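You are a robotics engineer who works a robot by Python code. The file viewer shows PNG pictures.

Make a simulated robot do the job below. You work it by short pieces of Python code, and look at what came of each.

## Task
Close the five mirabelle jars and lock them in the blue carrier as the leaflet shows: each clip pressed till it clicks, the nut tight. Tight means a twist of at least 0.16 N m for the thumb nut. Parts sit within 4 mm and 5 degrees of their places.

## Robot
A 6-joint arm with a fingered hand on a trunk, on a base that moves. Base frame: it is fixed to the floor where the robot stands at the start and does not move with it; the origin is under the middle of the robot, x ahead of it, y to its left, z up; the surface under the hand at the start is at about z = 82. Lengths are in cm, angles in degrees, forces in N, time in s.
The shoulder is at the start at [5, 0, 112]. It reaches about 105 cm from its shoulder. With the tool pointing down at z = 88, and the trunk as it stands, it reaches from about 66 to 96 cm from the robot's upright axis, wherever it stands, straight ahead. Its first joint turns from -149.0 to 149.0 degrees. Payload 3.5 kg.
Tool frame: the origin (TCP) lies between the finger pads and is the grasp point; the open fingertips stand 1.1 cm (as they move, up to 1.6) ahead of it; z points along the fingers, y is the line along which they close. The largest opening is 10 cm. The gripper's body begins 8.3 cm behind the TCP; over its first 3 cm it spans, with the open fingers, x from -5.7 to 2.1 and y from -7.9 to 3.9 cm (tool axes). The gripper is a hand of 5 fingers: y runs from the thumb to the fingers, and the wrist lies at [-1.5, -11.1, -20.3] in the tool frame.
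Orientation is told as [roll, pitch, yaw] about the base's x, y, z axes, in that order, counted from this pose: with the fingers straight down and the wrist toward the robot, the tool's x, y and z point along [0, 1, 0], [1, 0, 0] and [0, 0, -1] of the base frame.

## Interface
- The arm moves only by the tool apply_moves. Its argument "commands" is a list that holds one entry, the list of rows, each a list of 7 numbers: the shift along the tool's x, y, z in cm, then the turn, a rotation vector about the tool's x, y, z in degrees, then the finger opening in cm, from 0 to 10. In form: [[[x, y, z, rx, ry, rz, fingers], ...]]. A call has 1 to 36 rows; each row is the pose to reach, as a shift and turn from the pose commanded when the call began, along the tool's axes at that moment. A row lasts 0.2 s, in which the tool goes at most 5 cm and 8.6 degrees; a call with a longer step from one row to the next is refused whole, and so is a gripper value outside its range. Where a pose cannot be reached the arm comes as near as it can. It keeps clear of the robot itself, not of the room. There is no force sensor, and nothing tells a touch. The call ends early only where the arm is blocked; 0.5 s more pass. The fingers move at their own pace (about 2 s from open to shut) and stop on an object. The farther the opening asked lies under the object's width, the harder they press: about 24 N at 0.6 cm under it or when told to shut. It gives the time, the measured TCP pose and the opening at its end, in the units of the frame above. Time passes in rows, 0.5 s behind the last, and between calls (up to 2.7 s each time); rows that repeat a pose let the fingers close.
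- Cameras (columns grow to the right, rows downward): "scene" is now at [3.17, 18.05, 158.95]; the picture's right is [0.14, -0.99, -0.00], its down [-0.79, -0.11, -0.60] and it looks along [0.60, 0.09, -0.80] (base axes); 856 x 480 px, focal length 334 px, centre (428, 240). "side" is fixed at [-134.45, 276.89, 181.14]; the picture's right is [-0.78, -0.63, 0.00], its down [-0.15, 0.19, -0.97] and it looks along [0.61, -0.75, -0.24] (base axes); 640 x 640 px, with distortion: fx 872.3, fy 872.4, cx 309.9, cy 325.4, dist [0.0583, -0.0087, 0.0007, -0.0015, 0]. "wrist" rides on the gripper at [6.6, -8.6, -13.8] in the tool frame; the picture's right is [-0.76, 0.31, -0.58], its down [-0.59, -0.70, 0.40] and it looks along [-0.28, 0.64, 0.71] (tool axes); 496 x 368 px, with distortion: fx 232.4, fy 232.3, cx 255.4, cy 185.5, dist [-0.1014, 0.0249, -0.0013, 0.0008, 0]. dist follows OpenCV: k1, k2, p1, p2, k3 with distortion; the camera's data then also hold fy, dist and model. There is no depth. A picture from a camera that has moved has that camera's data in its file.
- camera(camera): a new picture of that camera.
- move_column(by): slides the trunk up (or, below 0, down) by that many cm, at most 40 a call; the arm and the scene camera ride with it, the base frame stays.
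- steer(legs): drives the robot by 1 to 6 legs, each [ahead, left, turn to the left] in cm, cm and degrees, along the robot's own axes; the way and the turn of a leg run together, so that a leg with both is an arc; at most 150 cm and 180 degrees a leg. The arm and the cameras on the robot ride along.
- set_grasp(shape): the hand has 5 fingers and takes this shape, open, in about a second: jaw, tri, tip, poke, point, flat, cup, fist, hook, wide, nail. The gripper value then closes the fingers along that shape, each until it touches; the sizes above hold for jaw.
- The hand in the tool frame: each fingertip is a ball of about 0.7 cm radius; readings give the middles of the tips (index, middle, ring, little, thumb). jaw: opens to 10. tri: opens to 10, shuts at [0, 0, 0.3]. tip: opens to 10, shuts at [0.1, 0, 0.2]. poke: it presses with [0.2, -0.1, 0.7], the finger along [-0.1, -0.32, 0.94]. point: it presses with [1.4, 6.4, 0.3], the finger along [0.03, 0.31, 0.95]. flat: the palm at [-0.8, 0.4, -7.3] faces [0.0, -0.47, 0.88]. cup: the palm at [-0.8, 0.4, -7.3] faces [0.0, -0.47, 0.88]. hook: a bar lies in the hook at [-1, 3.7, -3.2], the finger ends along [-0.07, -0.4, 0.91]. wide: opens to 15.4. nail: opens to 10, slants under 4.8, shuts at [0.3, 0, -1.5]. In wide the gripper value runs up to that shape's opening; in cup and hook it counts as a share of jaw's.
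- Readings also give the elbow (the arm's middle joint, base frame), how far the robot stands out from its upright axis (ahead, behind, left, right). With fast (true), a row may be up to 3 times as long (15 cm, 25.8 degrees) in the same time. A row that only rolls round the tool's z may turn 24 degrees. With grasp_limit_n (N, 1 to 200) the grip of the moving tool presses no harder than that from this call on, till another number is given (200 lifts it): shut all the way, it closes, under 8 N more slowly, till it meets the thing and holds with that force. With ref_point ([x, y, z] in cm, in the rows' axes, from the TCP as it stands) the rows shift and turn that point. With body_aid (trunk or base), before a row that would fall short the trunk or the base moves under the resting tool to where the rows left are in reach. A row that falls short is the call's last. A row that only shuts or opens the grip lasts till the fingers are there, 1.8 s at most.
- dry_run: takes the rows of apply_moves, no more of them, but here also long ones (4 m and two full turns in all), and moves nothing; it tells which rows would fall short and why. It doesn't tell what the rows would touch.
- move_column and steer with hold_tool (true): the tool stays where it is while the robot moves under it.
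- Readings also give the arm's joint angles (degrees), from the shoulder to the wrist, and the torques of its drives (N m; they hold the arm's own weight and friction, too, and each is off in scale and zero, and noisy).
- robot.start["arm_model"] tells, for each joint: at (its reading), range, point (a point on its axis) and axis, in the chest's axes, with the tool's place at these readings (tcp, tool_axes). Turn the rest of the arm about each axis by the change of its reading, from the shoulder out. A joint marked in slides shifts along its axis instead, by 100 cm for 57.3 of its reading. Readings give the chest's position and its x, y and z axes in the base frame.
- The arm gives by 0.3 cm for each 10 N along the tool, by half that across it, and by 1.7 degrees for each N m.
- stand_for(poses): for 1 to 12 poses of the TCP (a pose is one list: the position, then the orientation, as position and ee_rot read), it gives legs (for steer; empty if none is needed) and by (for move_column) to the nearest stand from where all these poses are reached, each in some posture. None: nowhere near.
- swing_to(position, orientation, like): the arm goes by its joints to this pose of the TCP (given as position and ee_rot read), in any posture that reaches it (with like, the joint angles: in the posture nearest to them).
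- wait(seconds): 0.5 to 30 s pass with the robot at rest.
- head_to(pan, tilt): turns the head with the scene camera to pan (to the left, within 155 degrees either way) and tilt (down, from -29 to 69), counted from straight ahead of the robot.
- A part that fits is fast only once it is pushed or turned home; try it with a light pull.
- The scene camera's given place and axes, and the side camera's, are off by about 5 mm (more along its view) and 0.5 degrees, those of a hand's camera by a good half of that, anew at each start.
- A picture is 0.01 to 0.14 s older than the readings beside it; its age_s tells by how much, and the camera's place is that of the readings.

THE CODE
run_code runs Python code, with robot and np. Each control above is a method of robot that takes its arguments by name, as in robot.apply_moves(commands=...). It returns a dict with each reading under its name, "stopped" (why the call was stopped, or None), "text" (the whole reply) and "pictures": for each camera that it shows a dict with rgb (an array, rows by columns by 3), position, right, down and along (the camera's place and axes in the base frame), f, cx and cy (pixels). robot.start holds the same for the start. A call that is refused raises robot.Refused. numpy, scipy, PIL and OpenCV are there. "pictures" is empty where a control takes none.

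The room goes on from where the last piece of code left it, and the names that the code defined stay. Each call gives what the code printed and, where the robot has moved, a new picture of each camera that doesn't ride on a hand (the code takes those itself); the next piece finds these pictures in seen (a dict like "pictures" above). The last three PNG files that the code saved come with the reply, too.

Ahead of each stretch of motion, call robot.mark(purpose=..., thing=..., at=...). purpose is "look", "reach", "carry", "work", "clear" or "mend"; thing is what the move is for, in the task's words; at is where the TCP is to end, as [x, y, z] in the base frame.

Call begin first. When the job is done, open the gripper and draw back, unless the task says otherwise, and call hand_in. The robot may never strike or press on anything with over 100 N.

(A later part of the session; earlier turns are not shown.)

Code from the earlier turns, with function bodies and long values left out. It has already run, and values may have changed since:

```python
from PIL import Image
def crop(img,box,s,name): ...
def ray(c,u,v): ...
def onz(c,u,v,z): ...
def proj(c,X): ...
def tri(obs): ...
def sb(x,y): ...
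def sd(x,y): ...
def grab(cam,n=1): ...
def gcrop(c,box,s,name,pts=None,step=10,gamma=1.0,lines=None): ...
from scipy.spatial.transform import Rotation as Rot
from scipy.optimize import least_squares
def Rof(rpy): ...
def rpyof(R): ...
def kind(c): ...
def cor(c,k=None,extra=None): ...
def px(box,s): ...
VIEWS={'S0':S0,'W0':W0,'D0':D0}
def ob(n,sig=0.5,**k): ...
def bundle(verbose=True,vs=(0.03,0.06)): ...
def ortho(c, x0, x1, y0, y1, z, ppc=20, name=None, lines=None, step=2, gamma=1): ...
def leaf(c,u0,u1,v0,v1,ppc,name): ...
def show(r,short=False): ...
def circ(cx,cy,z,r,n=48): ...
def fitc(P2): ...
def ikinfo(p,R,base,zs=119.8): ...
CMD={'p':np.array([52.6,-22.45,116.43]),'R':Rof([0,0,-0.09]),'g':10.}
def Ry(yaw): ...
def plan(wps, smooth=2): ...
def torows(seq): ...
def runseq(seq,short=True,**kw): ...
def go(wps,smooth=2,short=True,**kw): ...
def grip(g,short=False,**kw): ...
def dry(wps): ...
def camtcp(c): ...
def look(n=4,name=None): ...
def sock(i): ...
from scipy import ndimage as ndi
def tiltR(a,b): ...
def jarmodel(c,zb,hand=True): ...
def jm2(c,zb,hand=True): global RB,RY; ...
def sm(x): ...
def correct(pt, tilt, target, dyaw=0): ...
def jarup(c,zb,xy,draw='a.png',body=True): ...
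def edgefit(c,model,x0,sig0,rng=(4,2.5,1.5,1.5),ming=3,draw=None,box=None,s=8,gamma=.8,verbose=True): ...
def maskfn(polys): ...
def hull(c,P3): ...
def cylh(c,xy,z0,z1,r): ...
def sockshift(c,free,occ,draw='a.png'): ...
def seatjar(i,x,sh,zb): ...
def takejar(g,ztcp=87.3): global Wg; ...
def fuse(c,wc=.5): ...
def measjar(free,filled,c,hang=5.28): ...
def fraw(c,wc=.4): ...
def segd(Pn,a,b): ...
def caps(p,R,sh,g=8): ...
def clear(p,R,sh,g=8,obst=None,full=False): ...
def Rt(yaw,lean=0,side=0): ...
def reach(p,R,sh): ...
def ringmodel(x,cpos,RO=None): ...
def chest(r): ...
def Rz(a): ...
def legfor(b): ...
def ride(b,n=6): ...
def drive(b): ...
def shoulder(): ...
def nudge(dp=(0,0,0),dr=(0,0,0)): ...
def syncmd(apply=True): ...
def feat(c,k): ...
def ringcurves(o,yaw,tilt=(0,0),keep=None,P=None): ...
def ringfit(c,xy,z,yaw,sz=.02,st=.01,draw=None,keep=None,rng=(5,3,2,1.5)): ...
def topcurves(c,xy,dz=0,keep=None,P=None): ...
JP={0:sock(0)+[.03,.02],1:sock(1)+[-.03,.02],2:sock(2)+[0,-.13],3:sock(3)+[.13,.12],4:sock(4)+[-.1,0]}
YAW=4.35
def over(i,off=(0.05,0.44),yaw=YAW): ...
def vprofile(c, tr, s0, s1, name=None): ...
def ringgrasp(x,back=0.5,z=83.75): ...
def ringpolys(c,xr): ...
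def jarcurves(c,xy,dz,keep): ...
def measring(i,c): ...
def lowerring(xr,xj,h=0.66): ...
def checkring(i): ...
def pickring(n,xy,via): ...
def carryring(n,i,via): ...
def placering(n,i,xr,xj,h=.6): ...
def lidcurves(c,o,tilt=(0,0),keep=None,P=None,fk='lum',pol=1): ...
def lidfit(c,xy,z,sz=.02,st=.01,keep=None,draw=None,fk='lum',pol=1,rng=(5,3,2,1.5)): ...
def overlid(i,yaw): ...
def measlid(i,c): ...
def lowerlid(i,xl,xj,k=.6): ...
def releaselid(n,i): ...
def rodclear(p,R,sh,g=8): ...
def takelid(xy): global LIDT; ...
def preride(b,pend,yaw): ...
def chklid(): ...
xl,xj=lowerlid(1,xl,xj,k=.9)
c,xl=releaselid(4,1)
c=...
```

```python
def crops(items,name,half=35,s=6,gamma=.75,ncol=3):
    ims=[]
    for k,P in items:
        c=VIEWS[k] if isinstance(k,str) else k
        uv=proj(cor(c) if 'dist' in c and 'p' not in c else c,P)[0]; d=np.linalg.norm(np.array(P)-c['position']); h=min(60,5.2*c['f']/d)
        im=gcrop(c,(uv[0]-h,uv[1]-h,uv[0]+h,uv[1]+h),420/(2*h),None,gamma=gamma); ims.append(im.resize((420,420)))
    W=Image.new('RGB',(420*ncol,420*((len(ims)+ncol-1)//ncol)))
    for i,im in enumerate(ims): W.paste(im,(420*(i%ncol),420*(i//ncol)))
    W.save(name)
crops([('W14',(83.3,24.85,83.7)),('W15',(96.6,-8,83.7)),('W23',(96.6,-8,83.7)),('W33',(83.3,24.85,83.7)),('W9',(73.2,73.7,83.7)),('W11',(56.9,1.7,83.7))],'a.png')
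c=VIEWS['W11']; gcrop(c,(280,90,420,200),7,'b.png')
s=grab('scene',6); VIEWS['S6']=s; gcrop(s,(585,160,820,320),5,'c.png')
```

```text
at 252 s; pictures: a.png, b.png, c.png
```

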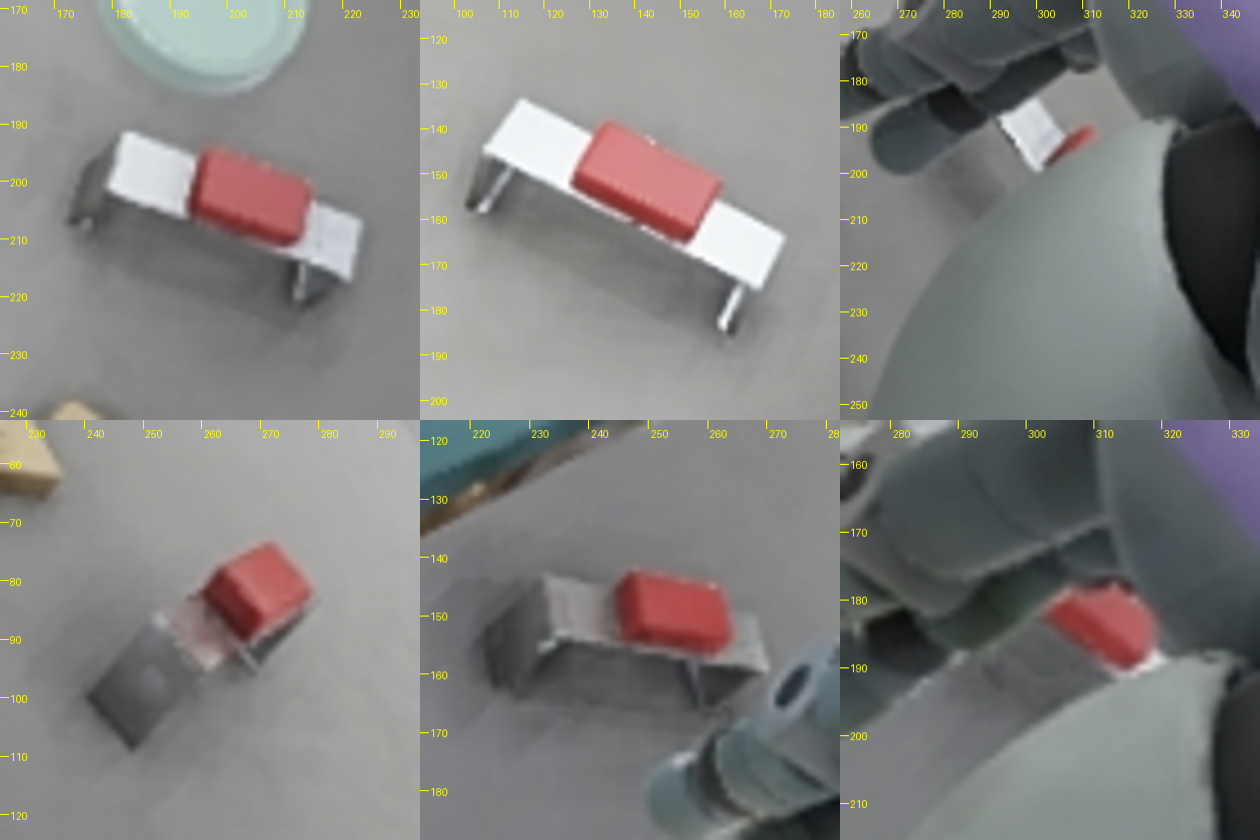

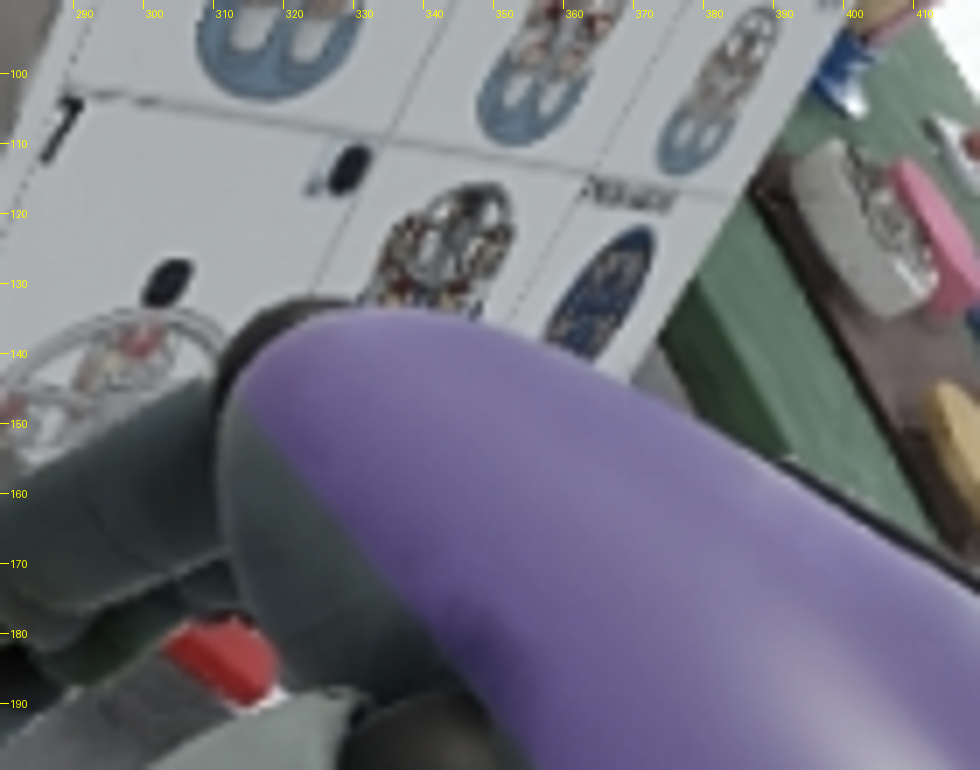

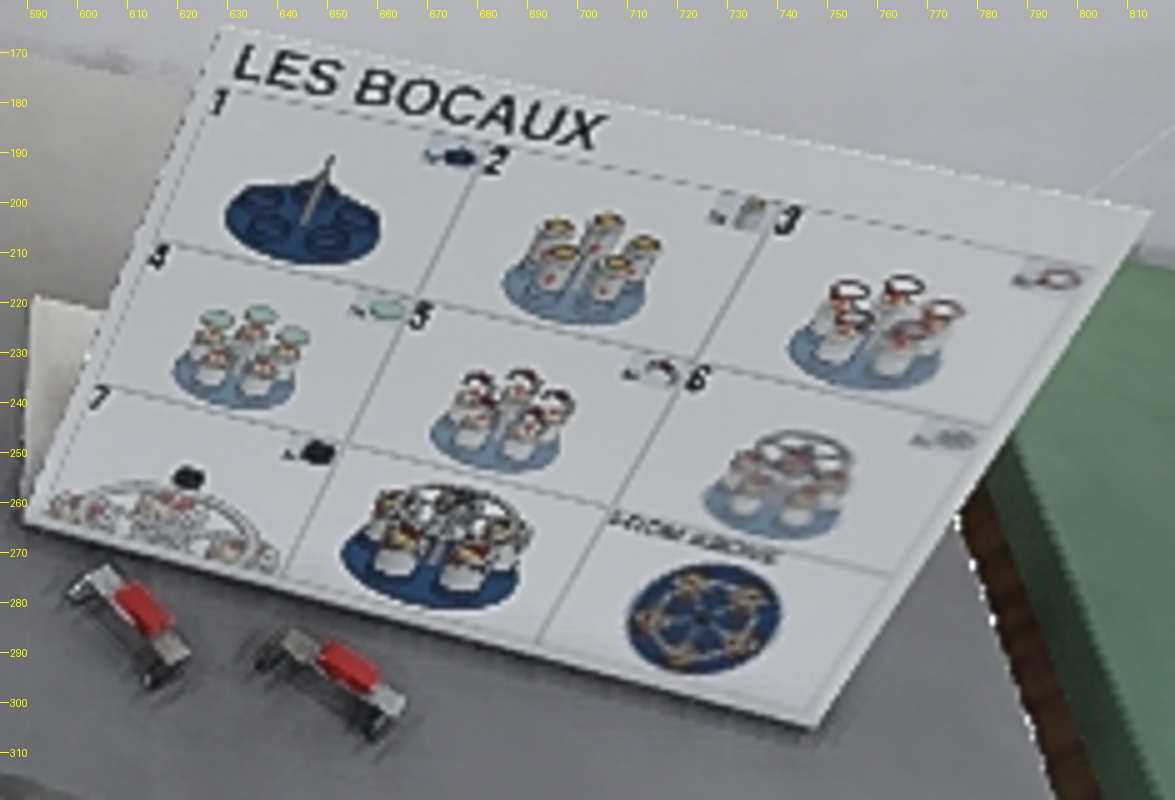

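```python
CL=dict(L=3.17,W=.8,h1=2.62,a=1.35,b=.75,h2=3.35,r=.12)
def clipR(ax,tilt=(0,0)): return tiltR(*tilt)@Rz(ax)
def clipcurves(c,o,ax,tilt=(0,0),keep=None,P=None,legs=False):
    # o: centre of the pad's top; ax: direction of the long axis
    P=P or CL; R=clipR(ax,tilt); o=np.array(o,float); cam=R.T@(np.array(c['position'])-o); out=[]; T=lambda X:o+np.array(X,float)@R.T
    a,b,r,dh=P['a'],P['b'],P['r'],P['h2']-P['h1']; ctr=T([0,0,-dh/2]); ends=[]
    for k,hh,ll,n in ((0,a,b,7),(1,b,a,12)):
        for sg in (1,-1):
            e=np.zeros(3); e[1-k]=1; nn=np.zeros(3); nn[k]=sg; face=cam[k]*sg>hh
            m=nn*(hh-r)+[0,0,-(dh-r) if face else -r]; v=cam-m; q=np.cross(e,v); q/=np.linalg.norm(q); q*=np.sign(q@(m-[0,0,-dh/2])) 
            X=m+r*q+np.linspace(-ll+.28,ll-.28,n)[:,None]*e; out.append((T(X),'red',1,ctr,keep))
    ph=maskfn([hull(c,T([[sx*(a+.12),sy*(b+.12),z] for sx in(1,-1) for sy in(1,-1) for z in(.05,-dh)]))]) if 'dist' in c else (lambda uv:np.ones(len(uv),bool))
    kp=(lambda uv:ph(uv)&keep(uv)) if keep else ph
    L,W=P['L'],P['W']; pc=T([0,0,-dh])
    for sg in (1,-1):
        u=np.r_[np.linspace(-L+.2,-a-.1,8),np.linspace(a+.1,L-.2,8)]; z=-dh-(P.get('t',.12) if cam[1]*sg>W else 0)
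        out.append((T(np.stack([u,0*u+sg*W,0*u+z],1)),'lum',0,pc,kp))
        v=np.linspace(-W+.2,W-.2,7); out.append((T(np.stack([0*v+sg*L,v,0*v-dh],1)),'lum',0,pc,kp))
    return out
def clipwire(o,ax,tilt=(0,0),P=None):
    P=P or CL; R=clipR(ax,tilt); dh=P['h2']-P['h1']; L,W,a,b=P['L'],P['W'],P['a'],P['b']; S=[]
    def seg(p,q,n=10): S.append(np.linspace(p,q,n))
    for s in(1,-1):
        seg([-L,s*W,-dh],[L,s*W,-dh],30); seg([s*L,-W,-dh],[s*L,W,-dh]); seg([-a,s*b,0],[a,s*b,0],14); seg([s*a,-b,0],[s*a,b,0]); seg([s*L,-W,-P['h2']],[s*L,W,-P['h2']])
        for t in(1,-1): seg([s*L,t*W,-dh],[s*L,t*W,-P['h2']])
    return np.array(o)+np.vstack(S)@R.T
def clipfit(c,xy,ax,z=None,sz=.02,st=.01,keep=None,draw=None,rng=(5,3,2,1.5),sxy=1,sa=8,tilt=(0,0),ming=4):
    z=82.03+CL['h2'] if z is None else z
    return edgefit(c,lambda x:clipcurves(c,x[:3],x[3],x[4:6],keep),[*xy,z,ax,*tilt],[sxy,sxy,sz,sa,st,st],rng=rng,draw=draw,ming=ming)
def getv(k):
    c=VIEWS[k]; return fuse(c) if 'cmd' in c else cor(c)
ims=[]
for k,xy,ax in [('W30',(83.3,24.85),4),('W14',(83.3,24.85),4),('W33',(83.3,24.85),4),('W15',(96.6,-8),-8.6),('W9',(73.2,73.7),-50)]:
    f=getv(k); x=clipfit(f,xy,ax)
    uv=proj(f,x[:3]-[0,0,1.5])[0]; h=min(60,5.2*f['f']/np.linalg.norm(x[:3]-f['position']))
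    ims.append(gcrop(f,(uv[0]-h,uv[1]-h,uv[0]+h,uv[1]+h),420/(2*h),None,gamma=.75,lines=[proj(f,clipwire(x[:3],x[3],x[4:]))]).resize((420,420)))
W=Image.new('RGB',(1260,840))
for i,im in enumerate(ims): W.paste(im,(420*(i%3),420*(i//3)))
W.save('a.png')
```

```text
fit [83.262 24.844 85.382  1.999  0.     0.   ] +- [0.01 0.01 0.02 0.25 0.01 0.01] n [5, 7, 12, 11, 13, 7, 13, 7] mad 0.31
fit [83.045 24.794 85.381  2.235  0.    -0.   ] +- [0.03 0.02 0.02 0.56 0.01 0.01] n [7, 7, 12, 12, 15, 7, 13, 7] mad 0.33
fit [83.684 24.949 85.382  2.736 -0.    -0.   ] +- [0.07 0.02 0.02 0.85 0.01 0.01] n [7, 7, 12, 12, 3, 2, 7, 3] mad 0.27
fit [96.572 -8.114 85.381 -8.647  0.    -0.   ] +- [0.02 0.02 0.02 0.41 0.01 0.01] n [7, 7, 12, 12, 14, 7, 15, 7] mad 0.2
fit [ 73.197  73.506  85.381 -31.528  -0.     -0.   ] +- [0.04 0.03 0.02 0.64 0.01 0.01] n [7, 7, 12, 12, 10, 7, 13, 7] mad 0.27
at 252 s; pictures: a.png
```

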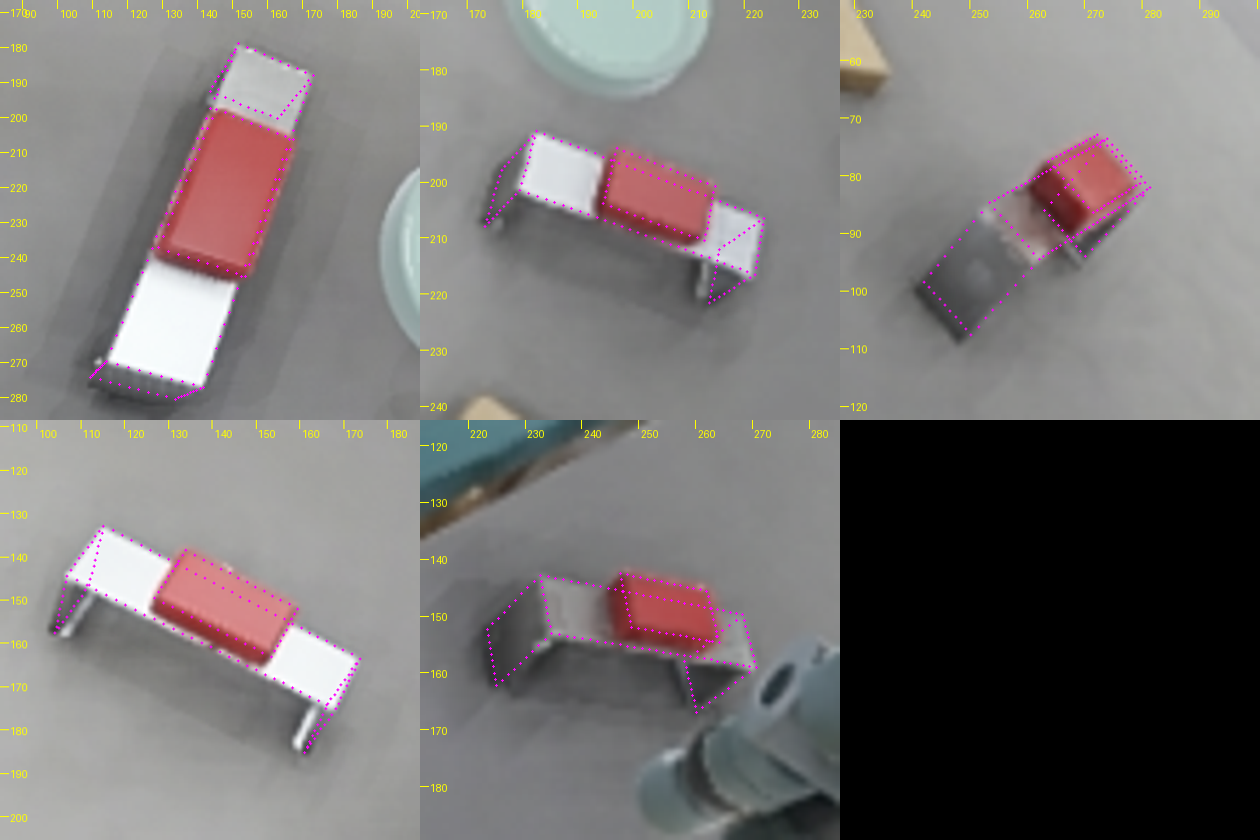

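```python
def multifit(cs,model,x0,sig0,rng=(3,2,1.5,1.5),ming=4):
    x0=np.array(x0,float); x=x0.copy(); F={}; sig0=np.array(sig0,float)
    for rg in rng:
        OB=[]
        for ci,(c,M) in enumerate(zip(cs,model(x))):
            obs=[]
            for j,(C,fk,pol,inp,keep) in enumerate(M):
                if (ci,fk) not in F: F[ci,fk]=feat(c,fk)
                uv=proj(c,C); t=np.gradient(uv,axis=0); t/=np.linalg.norm(t,axis=1)[:,None]+1e-9; n=np.stack([t[:,1],-t[:,0]],1)
                n*=np.sign(((uv-proj(c,inp))*n).sum(1))[:,None]
                ds=np.arange(-rg-.5,rg+.51,.25); Q=uv[:,None]+ds[None,:,None]*n[:,None]
                v=ndi.map_coordinates(F[ci,fk],[Q[...,1],Q[...,0]],order=3,mode='nearest'); g=(v[:,:-4]-v[:,4:]); g=np.abs(g) if pol==0 else g*pol; d2=ds[2:-2]
                k=g.argmax(1); gm=g.max(1); ok=(gm>ming)&(k>0)&(k<g.shape[1]-1)&(uv[:,0]>2)&(uv[:,1]>2)&(uv[:,0]<c['rgb'].shape[1]-3)&(uv[:,1]<c['rgb'].shape[0]-3)
                if keep is not None: ok&=keep(uv) if callable(keep) else keep
                if ok.sum()>3: ok&=gm>0.3*np.percentile(gm[ok],75)
                i=np.where(ok)[0]; kk=k[i]; a,b,cc_=g[i,kk-1],g[i,kk],g[i,kk+1]; d=d2[kk]+.25*.5*(a-cc_)/(a-2*b+cc_-1e-9)
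                obs.append((i,uv[i]+d[:,None]*n[i],n[i]))
            OB.append(obs)
        def er(y): return np.concatenate([((proj(c,m[0])[i]-q)*n).sum(1) for c,M,obs in zip(cs,model(y),OB) for m,(i,q,n) in zip(M,obs)])
        sc=max(.5,rg/3)
        def f(y):
            e=er(y); return np.r_[np.sign(e)*sc*np.sqrt(np.log1p((e/sc)**2))/0.7,(y-x0)/sig0]
        sol=least_squares(f,x,x_scale=sig0,max_nfev=12); x=sol.x
    sd_=np.sqrt(np.diag(np.linalg.pinv(sol.jac.T@sol.jac))); print(x.round(3),'\n+-',sd_.round(2),'mad',np.median(np.abs(er(x))).round(2)); return x
cs=[getv(k) for k in ('W30','W14','W33','W15','W9')]
def footc(c,o,ax,P):
    R=clipR(ax); cam=R.T@(np.array(c['position'])-o); sg=np.sign(cam[0]); v=np.linspace(-.6,.6,7)
    return [(o+np.stack([0*v+sg*P['L'],v,0*v-P['h2']+.03],1)@R.T,'lum',-1,o,None)] if abs(cam[0])>5 else []
def mk(x):
    P=dict(L=x[0],W=x[1],h1=x[2],a=x[3],b=x[4],h2=x[5],r=x[6],t=x[7]); out=[]
    poses=[x[8:11],x[8:11],x[8:11],x[11:14],x[14:17]]; offs=[np.zeros(3),x[17:20],x[20:23],np.zeros(3),np.zeros(3)]
    for c,q,d in zip(cs,poses,offs):
        o=np.r_[q[:2],82.03+P['h2']]+d; out.append(clipcurves(c,o,q[2],P=P)+footc(c,o,q[2],P))
    return out
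xm=multifit(cs,mk,[3.17,.8,2.75,1.35,.75,3.5,.12,.12,83.26,24.84,2,96.5,-8.1,-8.6,73.1,73.4,-31.5]+[0]*6,[.2,.1,.3,.2,.1,.3,.05,.05,.5,.5,3,.5,.5,3,.5,.5,3]+[.08]*6)
P=dict(zip('L W h1 a b h2 r t'.split(),xm[:8])); ims=[]
for f,q,d in zip(cs,[xm[8:11]]*3+[xm[11:14],xm[14:17]],[0,xm[17:20],xm[20:23],0,0]):
    o=np.r_[q[:2],82.03+P['h2']]+d; uv=proj(f,o-[0,0,1.5])[0]; h=min(60,5.2*f['f']/np.linalg.norm(o-f['position']))
    ims.append(gcrop(f,(uv[0]-h,uv[1]-h,uv[0]+h,uv[1]+h),420/(2*h),None,gamma=.75,lines=[proj(f,clipwire(o,q[2],P=P))]).resize((420,420)))
W=Image.new('RGB',(1260,840))
for i,im in enumerate(ims): W.paste(im,(420*(i%3),420*(i//3)))
W.save('a.png')
```

```text
[  3.139   0.77    2.852   1.352   0.773   3.799   0.198   0.132  83.188  24.859   1.941  96.588  -7.959  -8.566  72.891  73.475 -31.545  -0.021   0.066  -0.009  -0.059
  -0.013  -0.109] 
+- [0.01 0.01 0.05 0.01 0.01 0.05 0.04 0.03 0.02 0.01 0.18 0.01 0.03 0.37 0.05 0.02 0.57 0.04 0.04 0.07 0.07 0.03 0.05] mad 0.11
at 252 s; pictures: a.png
```

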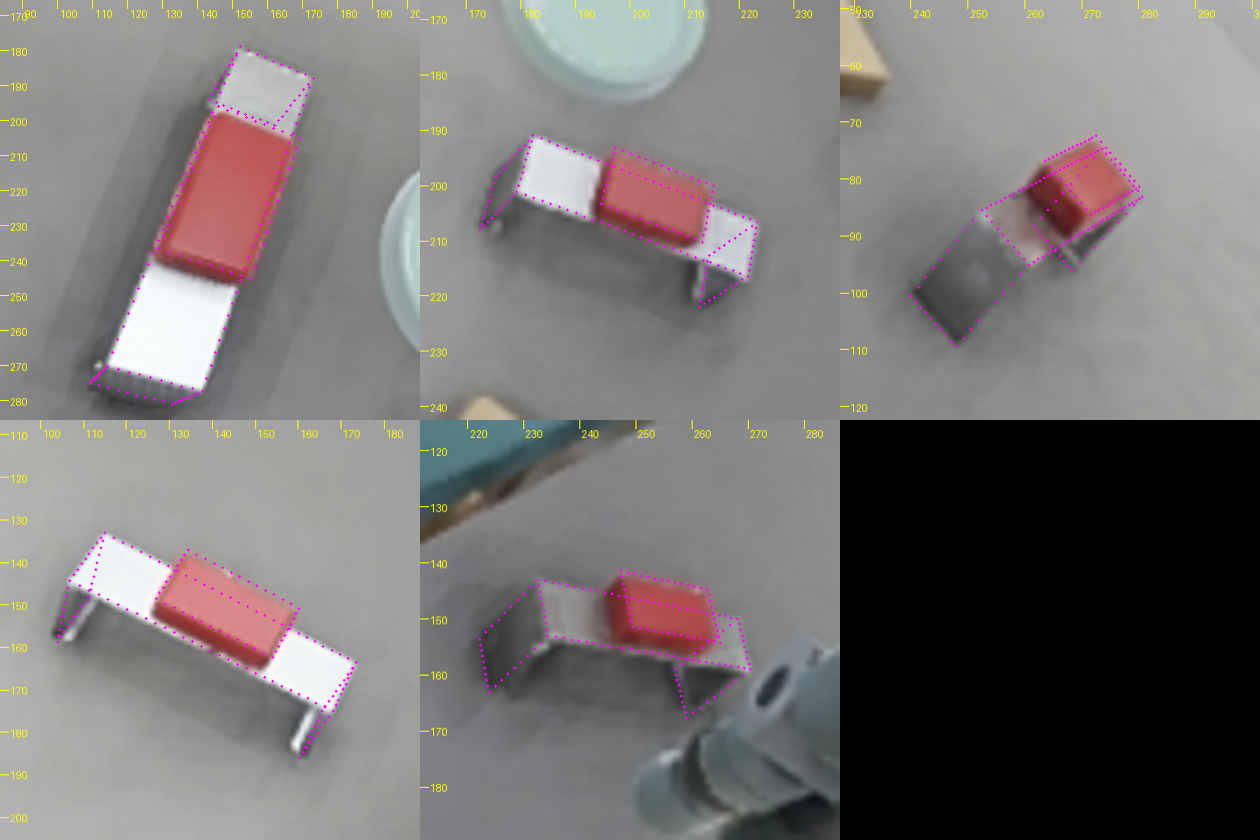

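```python
CL.update(P); CL['L']=3.14; print(CL)
s=cor(VIEWS['S6'])
x3=clipfit(s,(56.9,1.7),50,rng=(2,1.5,1.2,1.2),sa=15); x4=clipfit(s,(57.5,-8.95),70,rng=(2,1.5,1.2,1.2),sa=15)
gcrop(s,(590,262,675,315),12,'a.png',lines=[proj(s,clipwire(x3[:3],x3[3])),proj(s,clipwire(x4[:3],x4[3]))],gamma=.8)
sh=shoulder()
for x_ in (x3,x4):
    p=np.r_[x_[:2],85.95]; R=Ry(x_[3]-90); o=clear(p,R,sh,4,full=True); print({k:round(v,1) for k,v in o.items() if v<6},np.round(reach(p,R,sh),1))
for i in range(5):
    p=np.r_[JP[i],92.1]; print(i,np.round(reach(p,Ry(YAW),sh),1),rodclear(p,Ry(YAW),sh,1.6),rodclear(p,Ry(YAW),sh,4))
```

```text
{'L': 3.14, 'W': np.float64(0.7702664013247388), 'h1': np.float64(2.8516484858921882), 'a': np.float64(1.352069386475976), 'b': np.float64(0.7726318076277428), 'h2': np.float64(3.7994616550753157), 'r': np.float64(0.19834355045020324), 't': np.float64(0.13163307298753021)}
fit [56.673  1.713 85.83  49.574  0.    -0.   ] +- [0.04 0.04 0.02 1.15 0.01 0.01] n [7, 7, 12, 12, 14, 7, 14, 7] mad 0.15
fit [57.194 -8.952 85.829 68.396  0.     0.   ] +- [0.04 0.03 0.02 1.17 0.01 0.01] n [7, 7, 12, 12, 16, 7, 15, 7] mad 0.08
{'fing': np.float64(3.6)} [50.7 45.8]
{'fing': np.float64(3.3)} [53.4 38.3]
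0 [51.7 52.9] (np.float64(1.3), 'fing') (np.float64(1.1), 'fing')
1 [52.6 49.3] (np.float64(4.9), 'fing') (np.float64(4.9), 'fing')
2 [61.4 50. ] (np.float64(3.2), 'thumb') (np.float64(3.0), 'thumb')
3 [65.8 53. ] (np.float64(2.9), 'curl') (np.float64(2.9), 'curl')
4 [60.1 55.2] (np.float64(1.6), 'curl') (np.float64(1.6), 'curl')
at 252 s; pictures: a.png
```

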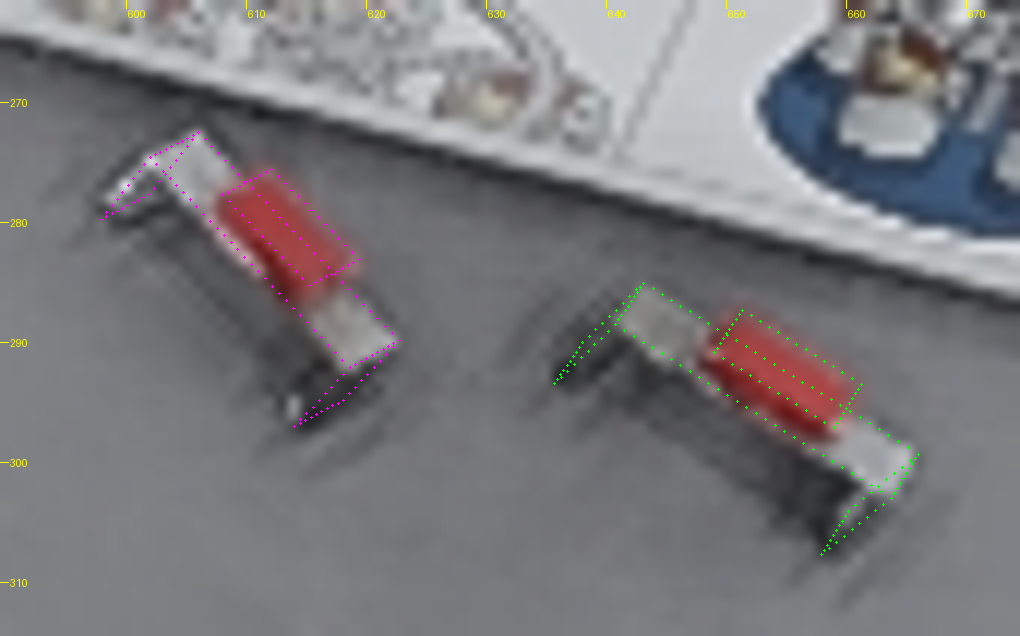

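```python
y3=x3[3]-90
wps=[([57,34,94.5],-8,4,3.5),([59,15,93],-32,None,4.5),([57.2,4,89.8],y3,None,4),([*x3[:2],88.4],None,None,2)]
def chk(wps,g=4,smooth=2):
    sh=shoulder(); seq=plan(wps,smooth); a=min(clear(p,R,sh,g) for p,R,_ in seq); b=min(rodclear(p,R,sh,g) for p,R,_ in seq); L=np.array([reach(p,R,sh) for p,R,_ in seq])
    print('rows',len(seq),'leaf',a,'rod',b,'L',L[:,0].min().round(1),L[:,0].max().round(1),'q5',L[:,1].max().round(1)); return a[0],b[0],L[:,0].min(),L[:,0].max(),L[:,1].max()
o=chk(wps); assert o[0]>2 and o[1]>1 and o[2]>48.5
robot.mark(purpose='reach',thing='first clip',at=[*x3[:2],85.95])
r=go(wps,short=False)
c=look(4,'W35'); f=fuse(c); x=clipfit(f,x3[:2],x3[3],draw='a.png')
Image.fromarray(c['rgb']).resize((992,736),Image.BICUBIC).save('b.png')
```

```text
rows 13 leaf (np.float64(4.6), 'fing') rod (np.float64(6.1), 'fing') L 50.1 52.7 q5 55.0
t 255.3 pos [56.72, 1.69, 88.43] rot [0.0, 0.1, -40.3] open 3.93 stopped None
 tips [[0.91, 2.74, 0.39], [-0.93, 2.63, 0.44], [-2.39, -1.63, -4.08], [-3.27, -1.59, -4.91], [0.02, -2.84, 0.29]]
 q [21.5, 77.5, 0.0, 1.3, -26.2, -48.6, 45.8] tau [-0.28, 11.46, -0.56, -5.18, -0.09, 0.35, 0.29]
 base [-6.15, 12.52, 14.9] chest [-6.14, 12.3, 119.9] 14.63
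  rows 13 err [ 0.05 -0.02  0.03] [0.1 0.1 0.1]
cam tcp [56.53  1.57 88.65] -cmd [-0.14 -0.14  0.25] [-0.03  0.28  0.1 ]
fit [56.791  1.851 85.83  48.747  0.    -0.   ] +- [0.01 0.02 0.02 0.4  0.01 0.01] n [7, 7, 12, 12, 8, 7, 11, 5] mad 0.15
at 255 s; pictures: scene, side, a.png, b.png
```

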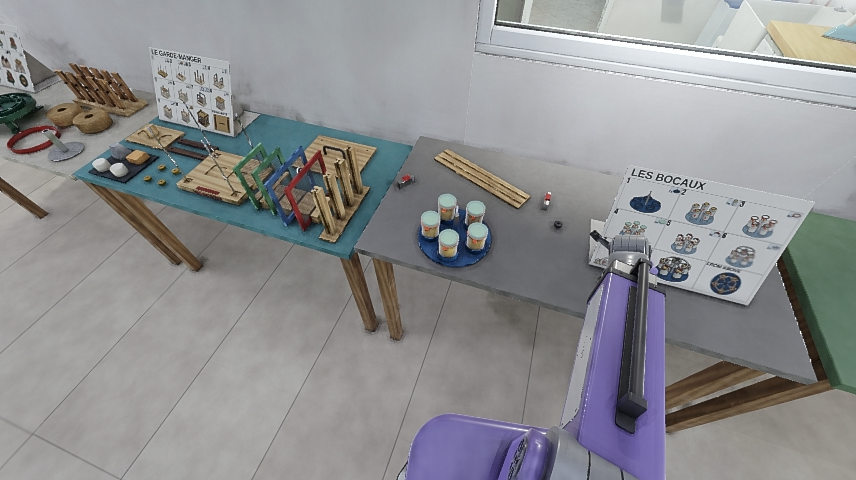

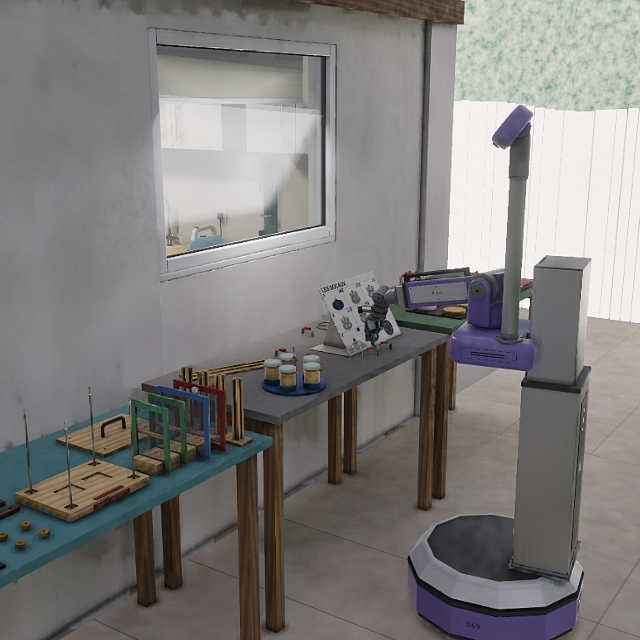

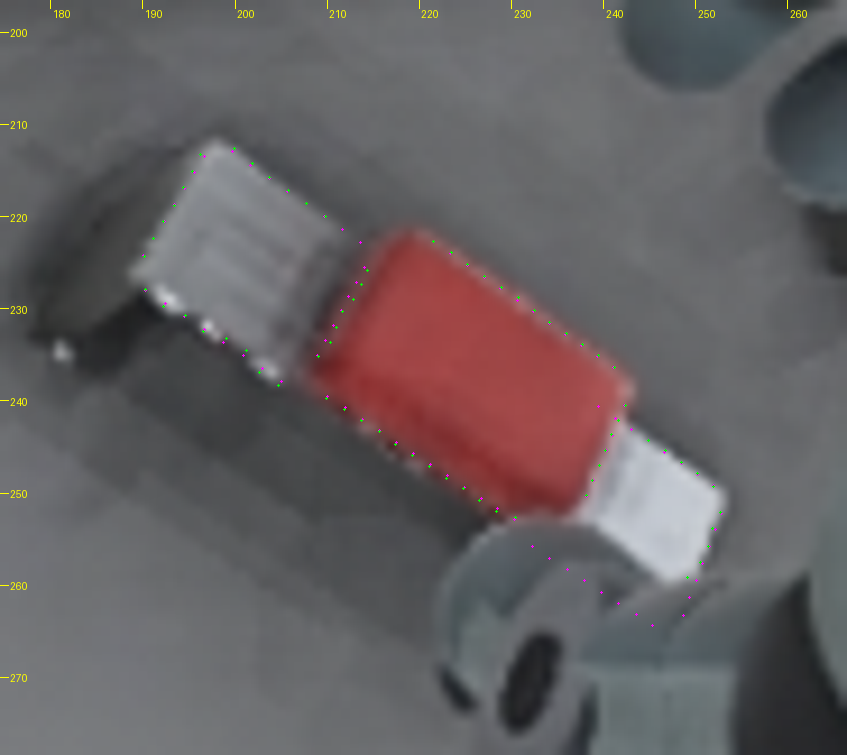

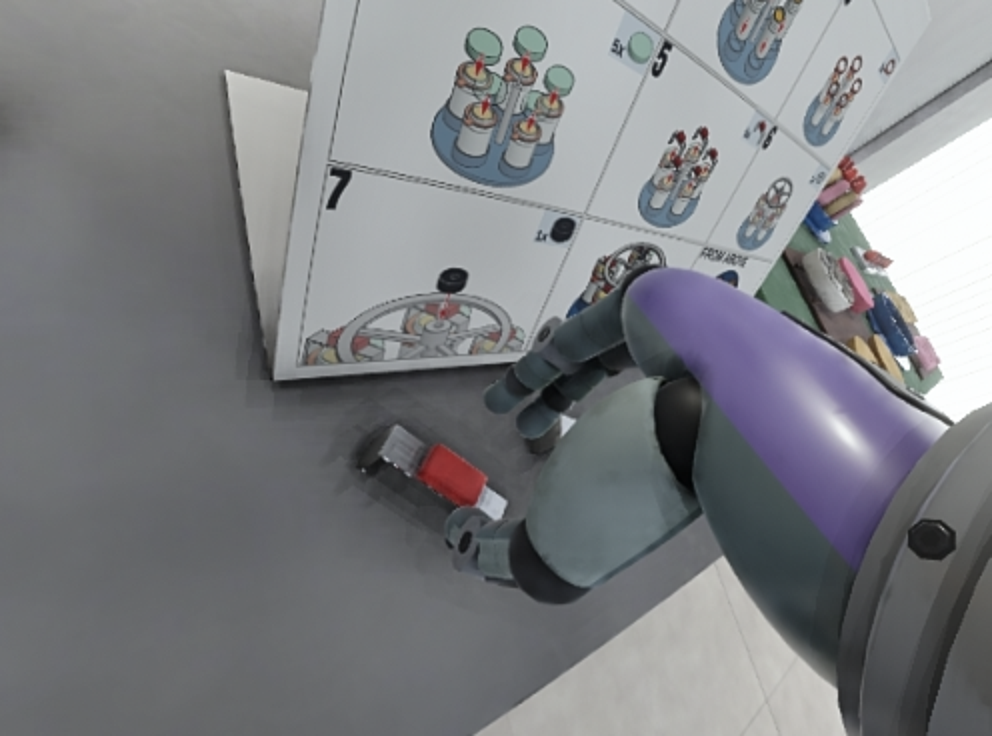

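```python
def takeclip(x,f,z=85.88,lim=7):
    xy=x[:2]-0.6*(f['p']-CMD['p'])[:2]; y=x[3]-90; y0=rpyof(CMD['R'])[2]; y=y0+((y-y0+90)%180-90); R=Rz(y-y0)@CMD['R']; xy=xy+(R@[0,.06,0])[:2]
    r=go([([*xy,87.2],R,3.2,1.3),([*xy,z],None,None,1.0)],smooth=1); print(r['joint torques'])
    r=grip(0,grasp_limit_n=lim); return xy
xy=takeclip(x,f)
c=look(4,'W36'); f=fuse(c)
gcrop(c,(180,180,290,280),8,'a.png',lines=[proj(f,clipwire(x[:3],x[3]))],gamma=.8)
```

```text
t 256.5 pos [56.77, 1.78, 85.92] rot [0.3, -0.1, -41.4] open 3.17 stopped None
  rows 4 err [-0.08 -0.05  0.04] [ 0.2 -0.3 -0.1]
[-0.14, 11.84, -0.41, -6.68, -0.02, 0.32, 0.32]
t 257.9 pos [56.82, 1.81, 85.9] rot [0.2, -0.1, -41.4] open 1.09 stopped None
 tips [[0.82, 1.32, 0.31], [-0.85, 1.05, 0.39], [-2.25, -1.61, -4.3], [-3.29, -1.73, -5.08], [0.03, -1.6, 0.33]]
 q [21.2, 74.5, 0.0, 1.7, -28.1, -46.2, 49.3] tau [-0.42, 11.78, -1.11, -6.62, 0.0, 0.26, 0.26]
 base [-6.15, 12.52, 14.9] chest [-6.14, 12.3, 119.9] 14.63
  rows 1 err [-0.03 -0.02  0.02] [ 0.1 -0.2 -0.1]
cam tcp [56.82  1.91 85.87] -cmd [-0.03  0.07 -0.01] [ 0.11 -0.14  0.02]
at 258 s; pictures: scene, side, a.png
```

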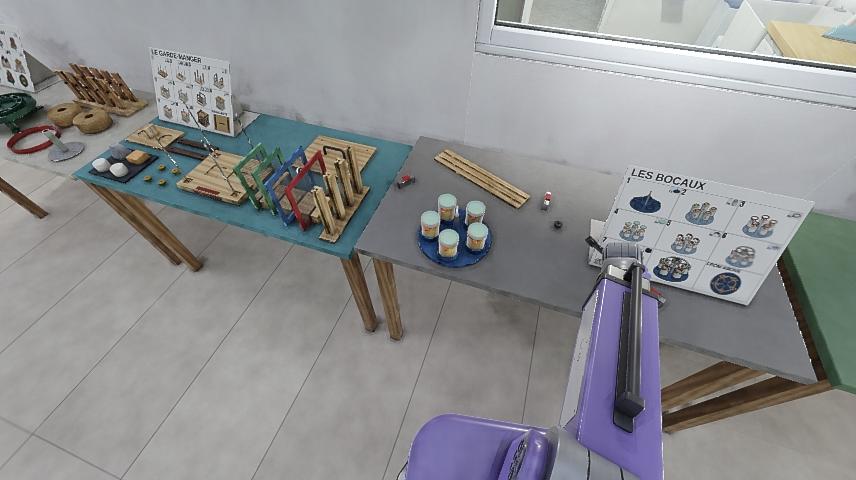

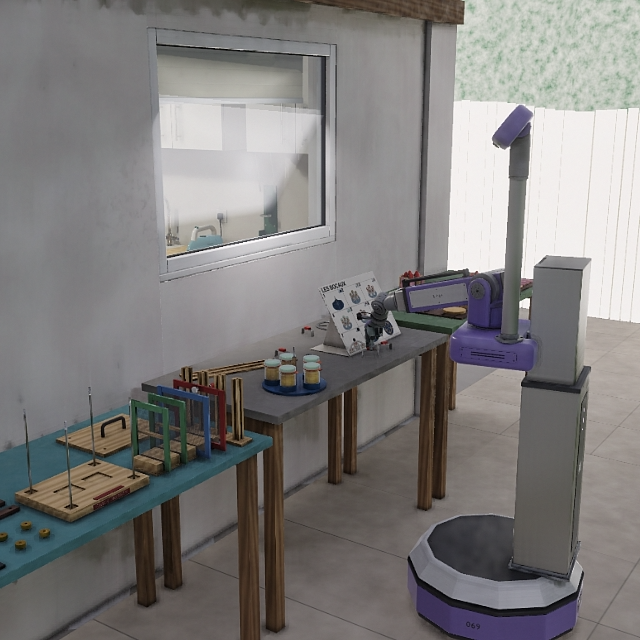

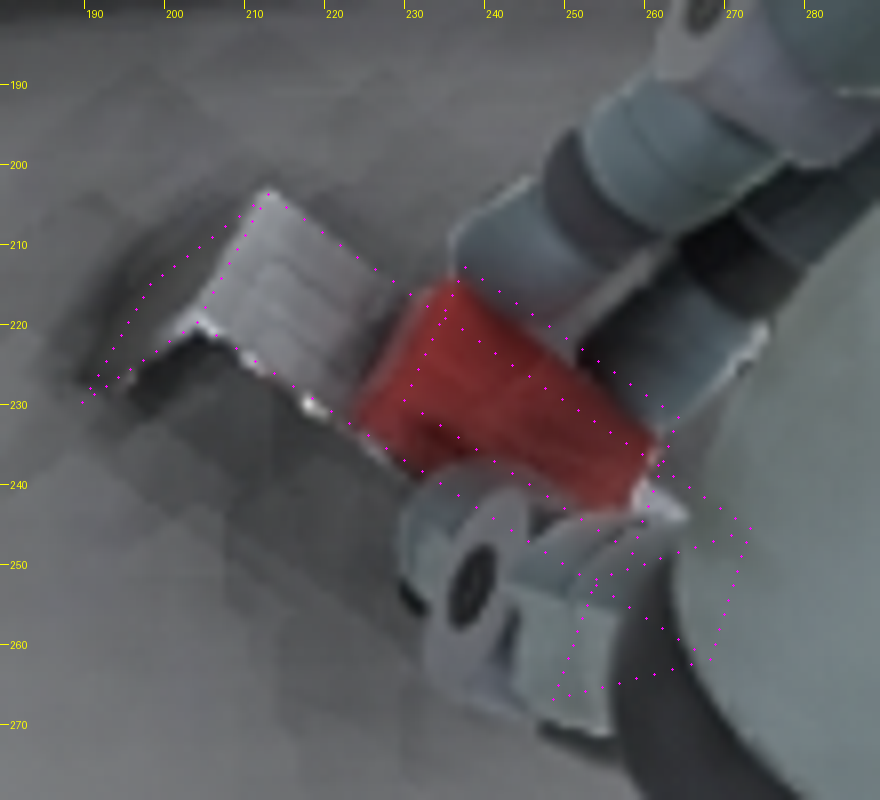

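```python
HC=[[(228.5,248),(230,241),(236,237),(243,236.5),(250,242),(258,243),(264,244),(264,235),(268,222),(280,208),(330,180),(330,300),(228,300)]]
hkc=maskfn(HC)
def clipin(f,x):
    Rc=f['R'].T@clipR(x[3],x[4:6]); T=f['R'].T@(x[:3]-f['p']); 
    if Rc[0,0]<0: Rc=Rc@np.diag([-1,-1,1])
    e=np.degrees(Rot.from_matrix(Rc@np.diag([1,-1,-1])).as_rotvec()); print('clip in tool',T.round(2),'rot about tool xyz',e.round(1)); return T,Rc
xc=clipfit(f,x[:2],x[3]-5,sz=.06,st=5,keep=hkc,rng=(4,3,2,1.5),sxy=.3); CT_,CR_=clipin(f,xc)
gcrop(c,(180,180,290,280),8,'a.png',lines=[proj(f,clipwire(xc[:3],xc[3],xc[4:]))],gamma=.7)
```

```text
fit [56.723  2.013 85.827 45.12  -0.867 -1.071] +- [0.03 0.04 0.05 1.47 2.46 2.18] n [7, 4, 4, 12, 8, 7, 7, 0] mad 0.23
clip in tool [ 0.05 -0.19  0.06] rot about tool xyz [-1.3 -0.1  3.6]
at 258 s; pictures: a.png
```

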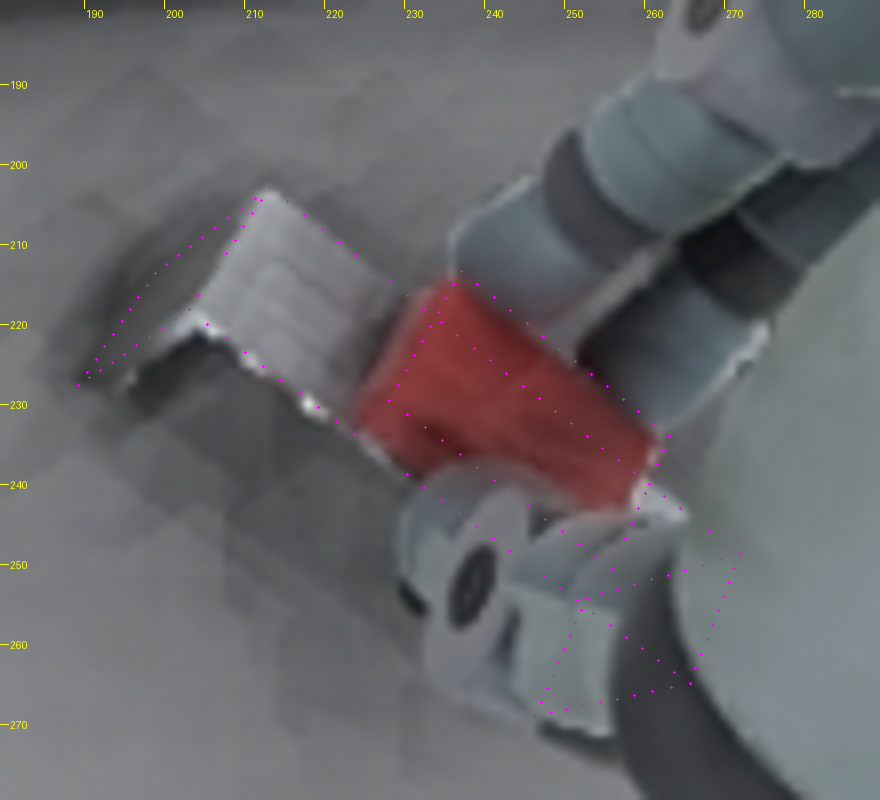

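```python
robot.mark(purpose='carry',thing='first clip',at=[*JP[0],94.8])
r=go([([*xy,87.2],None,None,.6),([57.3,5,91],-37,None,2.5)],smooth=1,short=False,grasp_limit_n=16)
def heldclip(name=None,draw='a.png',st=4):
    global CT_,CR_
    c=look(4,name); f=fuse(c); o=f['p']+f['R']@CT_; Rw=f['R']@CR_
    ax=np.degrees(np.arctan2(Rw[1,0],Rw[0,0])); n=Rw[:,2]; tl=np.degrees([-n[1],n[0]])
    xc=clipfit(f,o[:2],ax,z=o[2],sz=.06,st=st,keep=hkc,rng=(4,3,2,1.5),sxy=.3,tilt=tl); CT_,CR_=clipin(f,xc)
    if draw: gcrop(c,(170,180,290,290),7.5,draw,lines=[proj(f,clipwire(xc[:3],xc[3],xc[4:]))],gamma=.7)
    return c,f,xc
c,f,xc=heldclip('W37')
```

```text
t 259.6 pos [57.35, 5.04, 91.12] rot [0.0, -0.1, -37.3] open 0.89 stopped None
 tips [[0.83, 1.1, 0.24], [-0.89, 1.1, 0.39], [-2.33, -1.93, -5.57], [-3.18, -1.73, -6.3], [0.04, -1.37, 0.31]]
 q [18.3, 80.3, 0.0, 1.0, -25.5, -50.9, 44.7] tau [0.63, 12.26, -0.13, -4.2, 0.03, 0.32, 0.18]
 base [-6.15, 12.52, 14.9] chest [-6.14, 12.31, 119.9] 14.63
  rows 6 err [0.05 0.04 0.12] [-0.1 -0.1 -0.3]
cam tcp [57.12  4.96 91.06] -cmd [-0.18 -0.04  0.06] [-0.08 -0.06 -0.33]
fit [57.108  5.183 90.983 49.708  0.425 -1.067] +- [0.03 0.04 0.06 1.47 2.43 2.19] n [7, 3, 4, 12, 7, 6, 7, 0] mad 0.17
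clip in tool [ 0.04 -0.24  0.06] rot about tool xyz [-0.5  1.   3. ]
at 260 s; pictures: scene, side, a.png
```

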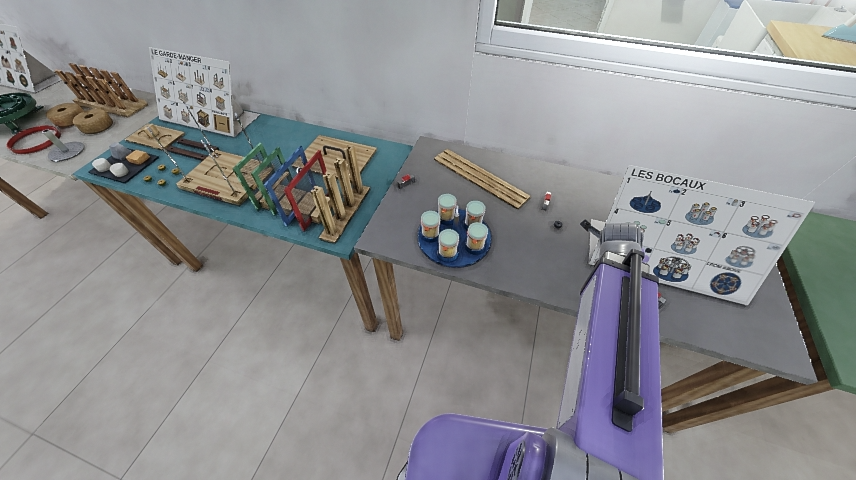

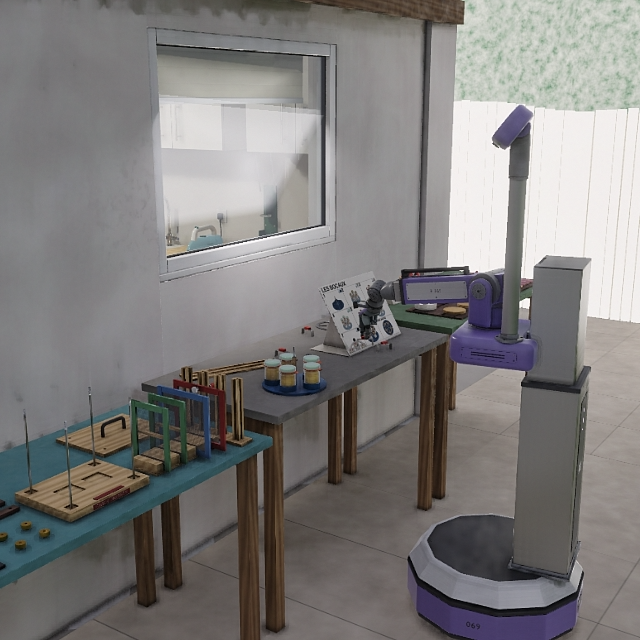

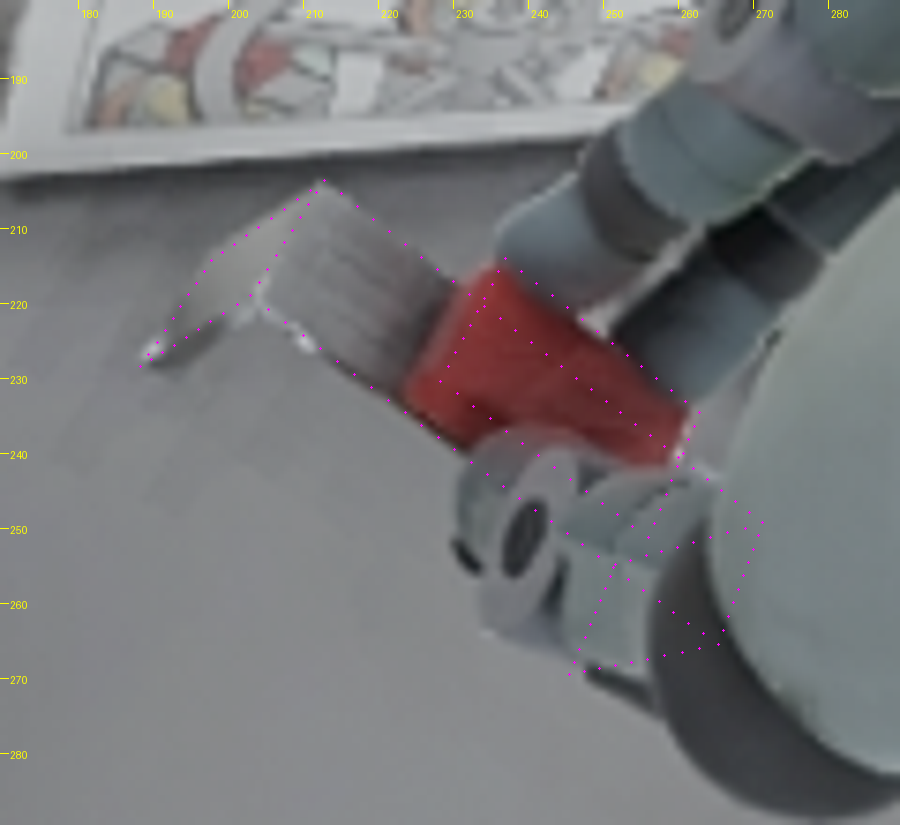

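```python
HC2=HC+[[(235,213),(250,195),(280,205),(264,234),(258.5,235.5),(249,227),(237,218.5)]]
hkc=maskfn(HC2)
def legcurves(c,o,ax,tilt,keep):
    P=CL; R=clipR(ax,tilt); o=np.array(o,float); cam=R.T@(np.array(c['position'])-o); T=lambda X:o+np.array(X,float)@R.T; dh=P['h2']-P['h1']
    if abs(cam[0])<4: return []
    sg=np.sign(cam[0]); sv=np.sign(cam[1]); L,W=P['L'],P['W']; ctr=T([sg*L,0,-2.3]); z=np.linspace(-dh-.35,-P['h2']+.4,10); v=np.linspace(-W+.2,W-.2,7)
    return [(T(np.stack([0*z+sg*L,0*z-sv*W,z],1)),'lum',0,ctr,keep),(T(np.stack([0*v+sg*L,v,0*v-P['h2']+.03],1)),'lum',0,ctr,keep)]
def clipfit(c,xy,ax,z=None,sz=.02,st=.01,keep=None,draw=None,rng=(5,3,2,1.5),sxy=1,sa=8,tilt=(0,0),ming=3):
    z=82.03+CL['h2'] if z is None else z
    return edgefit(c,lambda x:clipcurves(c,x[:3],x[3],x[4:6],keep)+legcurves(c,x[:3],x[3],x[4:6],keep),[*xy,z,ax,*tilt],[sxy,sxy,sz,sa,st,st],rng=rng,draw=draw,ming=ming)
f35=fuse(VIEWS['W35']); x_=clipfit(f35,x[:2],x[3],st=5,sz=.06,rng=(3,2,1.5),draw='b.png')
f36=fuse(VIEWS['W36']); x_=clipfit(f36,x[:2],45,st=5,sz=.06,keep=hkc,rng=(3,2,1.5)); clipin(f36,x_)
c,f,xc=heldclip('W37'); x_=clipfit(f,xc[:2],xc[3],z=xc[2],st=5,sz=.06,keep=hkc,rng=(2,1.5),tilt=xc[4:],draw='c.png')
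```

```text
fit [56.778  1.852 85.82  48.755 -0.713 -0.851] +- [0.02 0.03 0.05 0.54 1.2  1.36] n [7, 7, 12, 12, 8, 7, 11, 5, 3, 4] mad 0.18
fit [56.73   2.005 85.84  45.748 -0.254 -1.252] +- [0.03 0.04 0.05 0.82 1.5  1.53] n [7, 4, 4, 0, 8, 7, 7, 0, 2, 4] mad 0.19
clip in tool [ 0.05 -0.18  0.04] rot about tool xyz [-1.   0.5  2.9]
cam tcp [57.12  4.96 91.06] -cmd [-0.18 -0.04  0.06] [-0.08 -0.06 -0.33]
fit [57.107  5.163 90.984 51.189  0.891 -2.769] +- [0.03 0.04 0.05 1.07 1.32 1.21] n [7, 4, 4, 0, 7, 6, 6, 0, 10, 4] mad 0.1
clip in tool [ 0.03 -0.23  0.06] rot about tool xyz [-1.6  2.4  1.6]
fit [57.106  5.161 90.982 51.279  0.821 -2.924] +- [0.03 0.04 0.05 1.08 1.36 1.24] n [7, 4, 4, 0, 7, 6, 6, 0, 10, 4] mad 0.1
at 260 s; pictures: b.png, a.png, c.png
```

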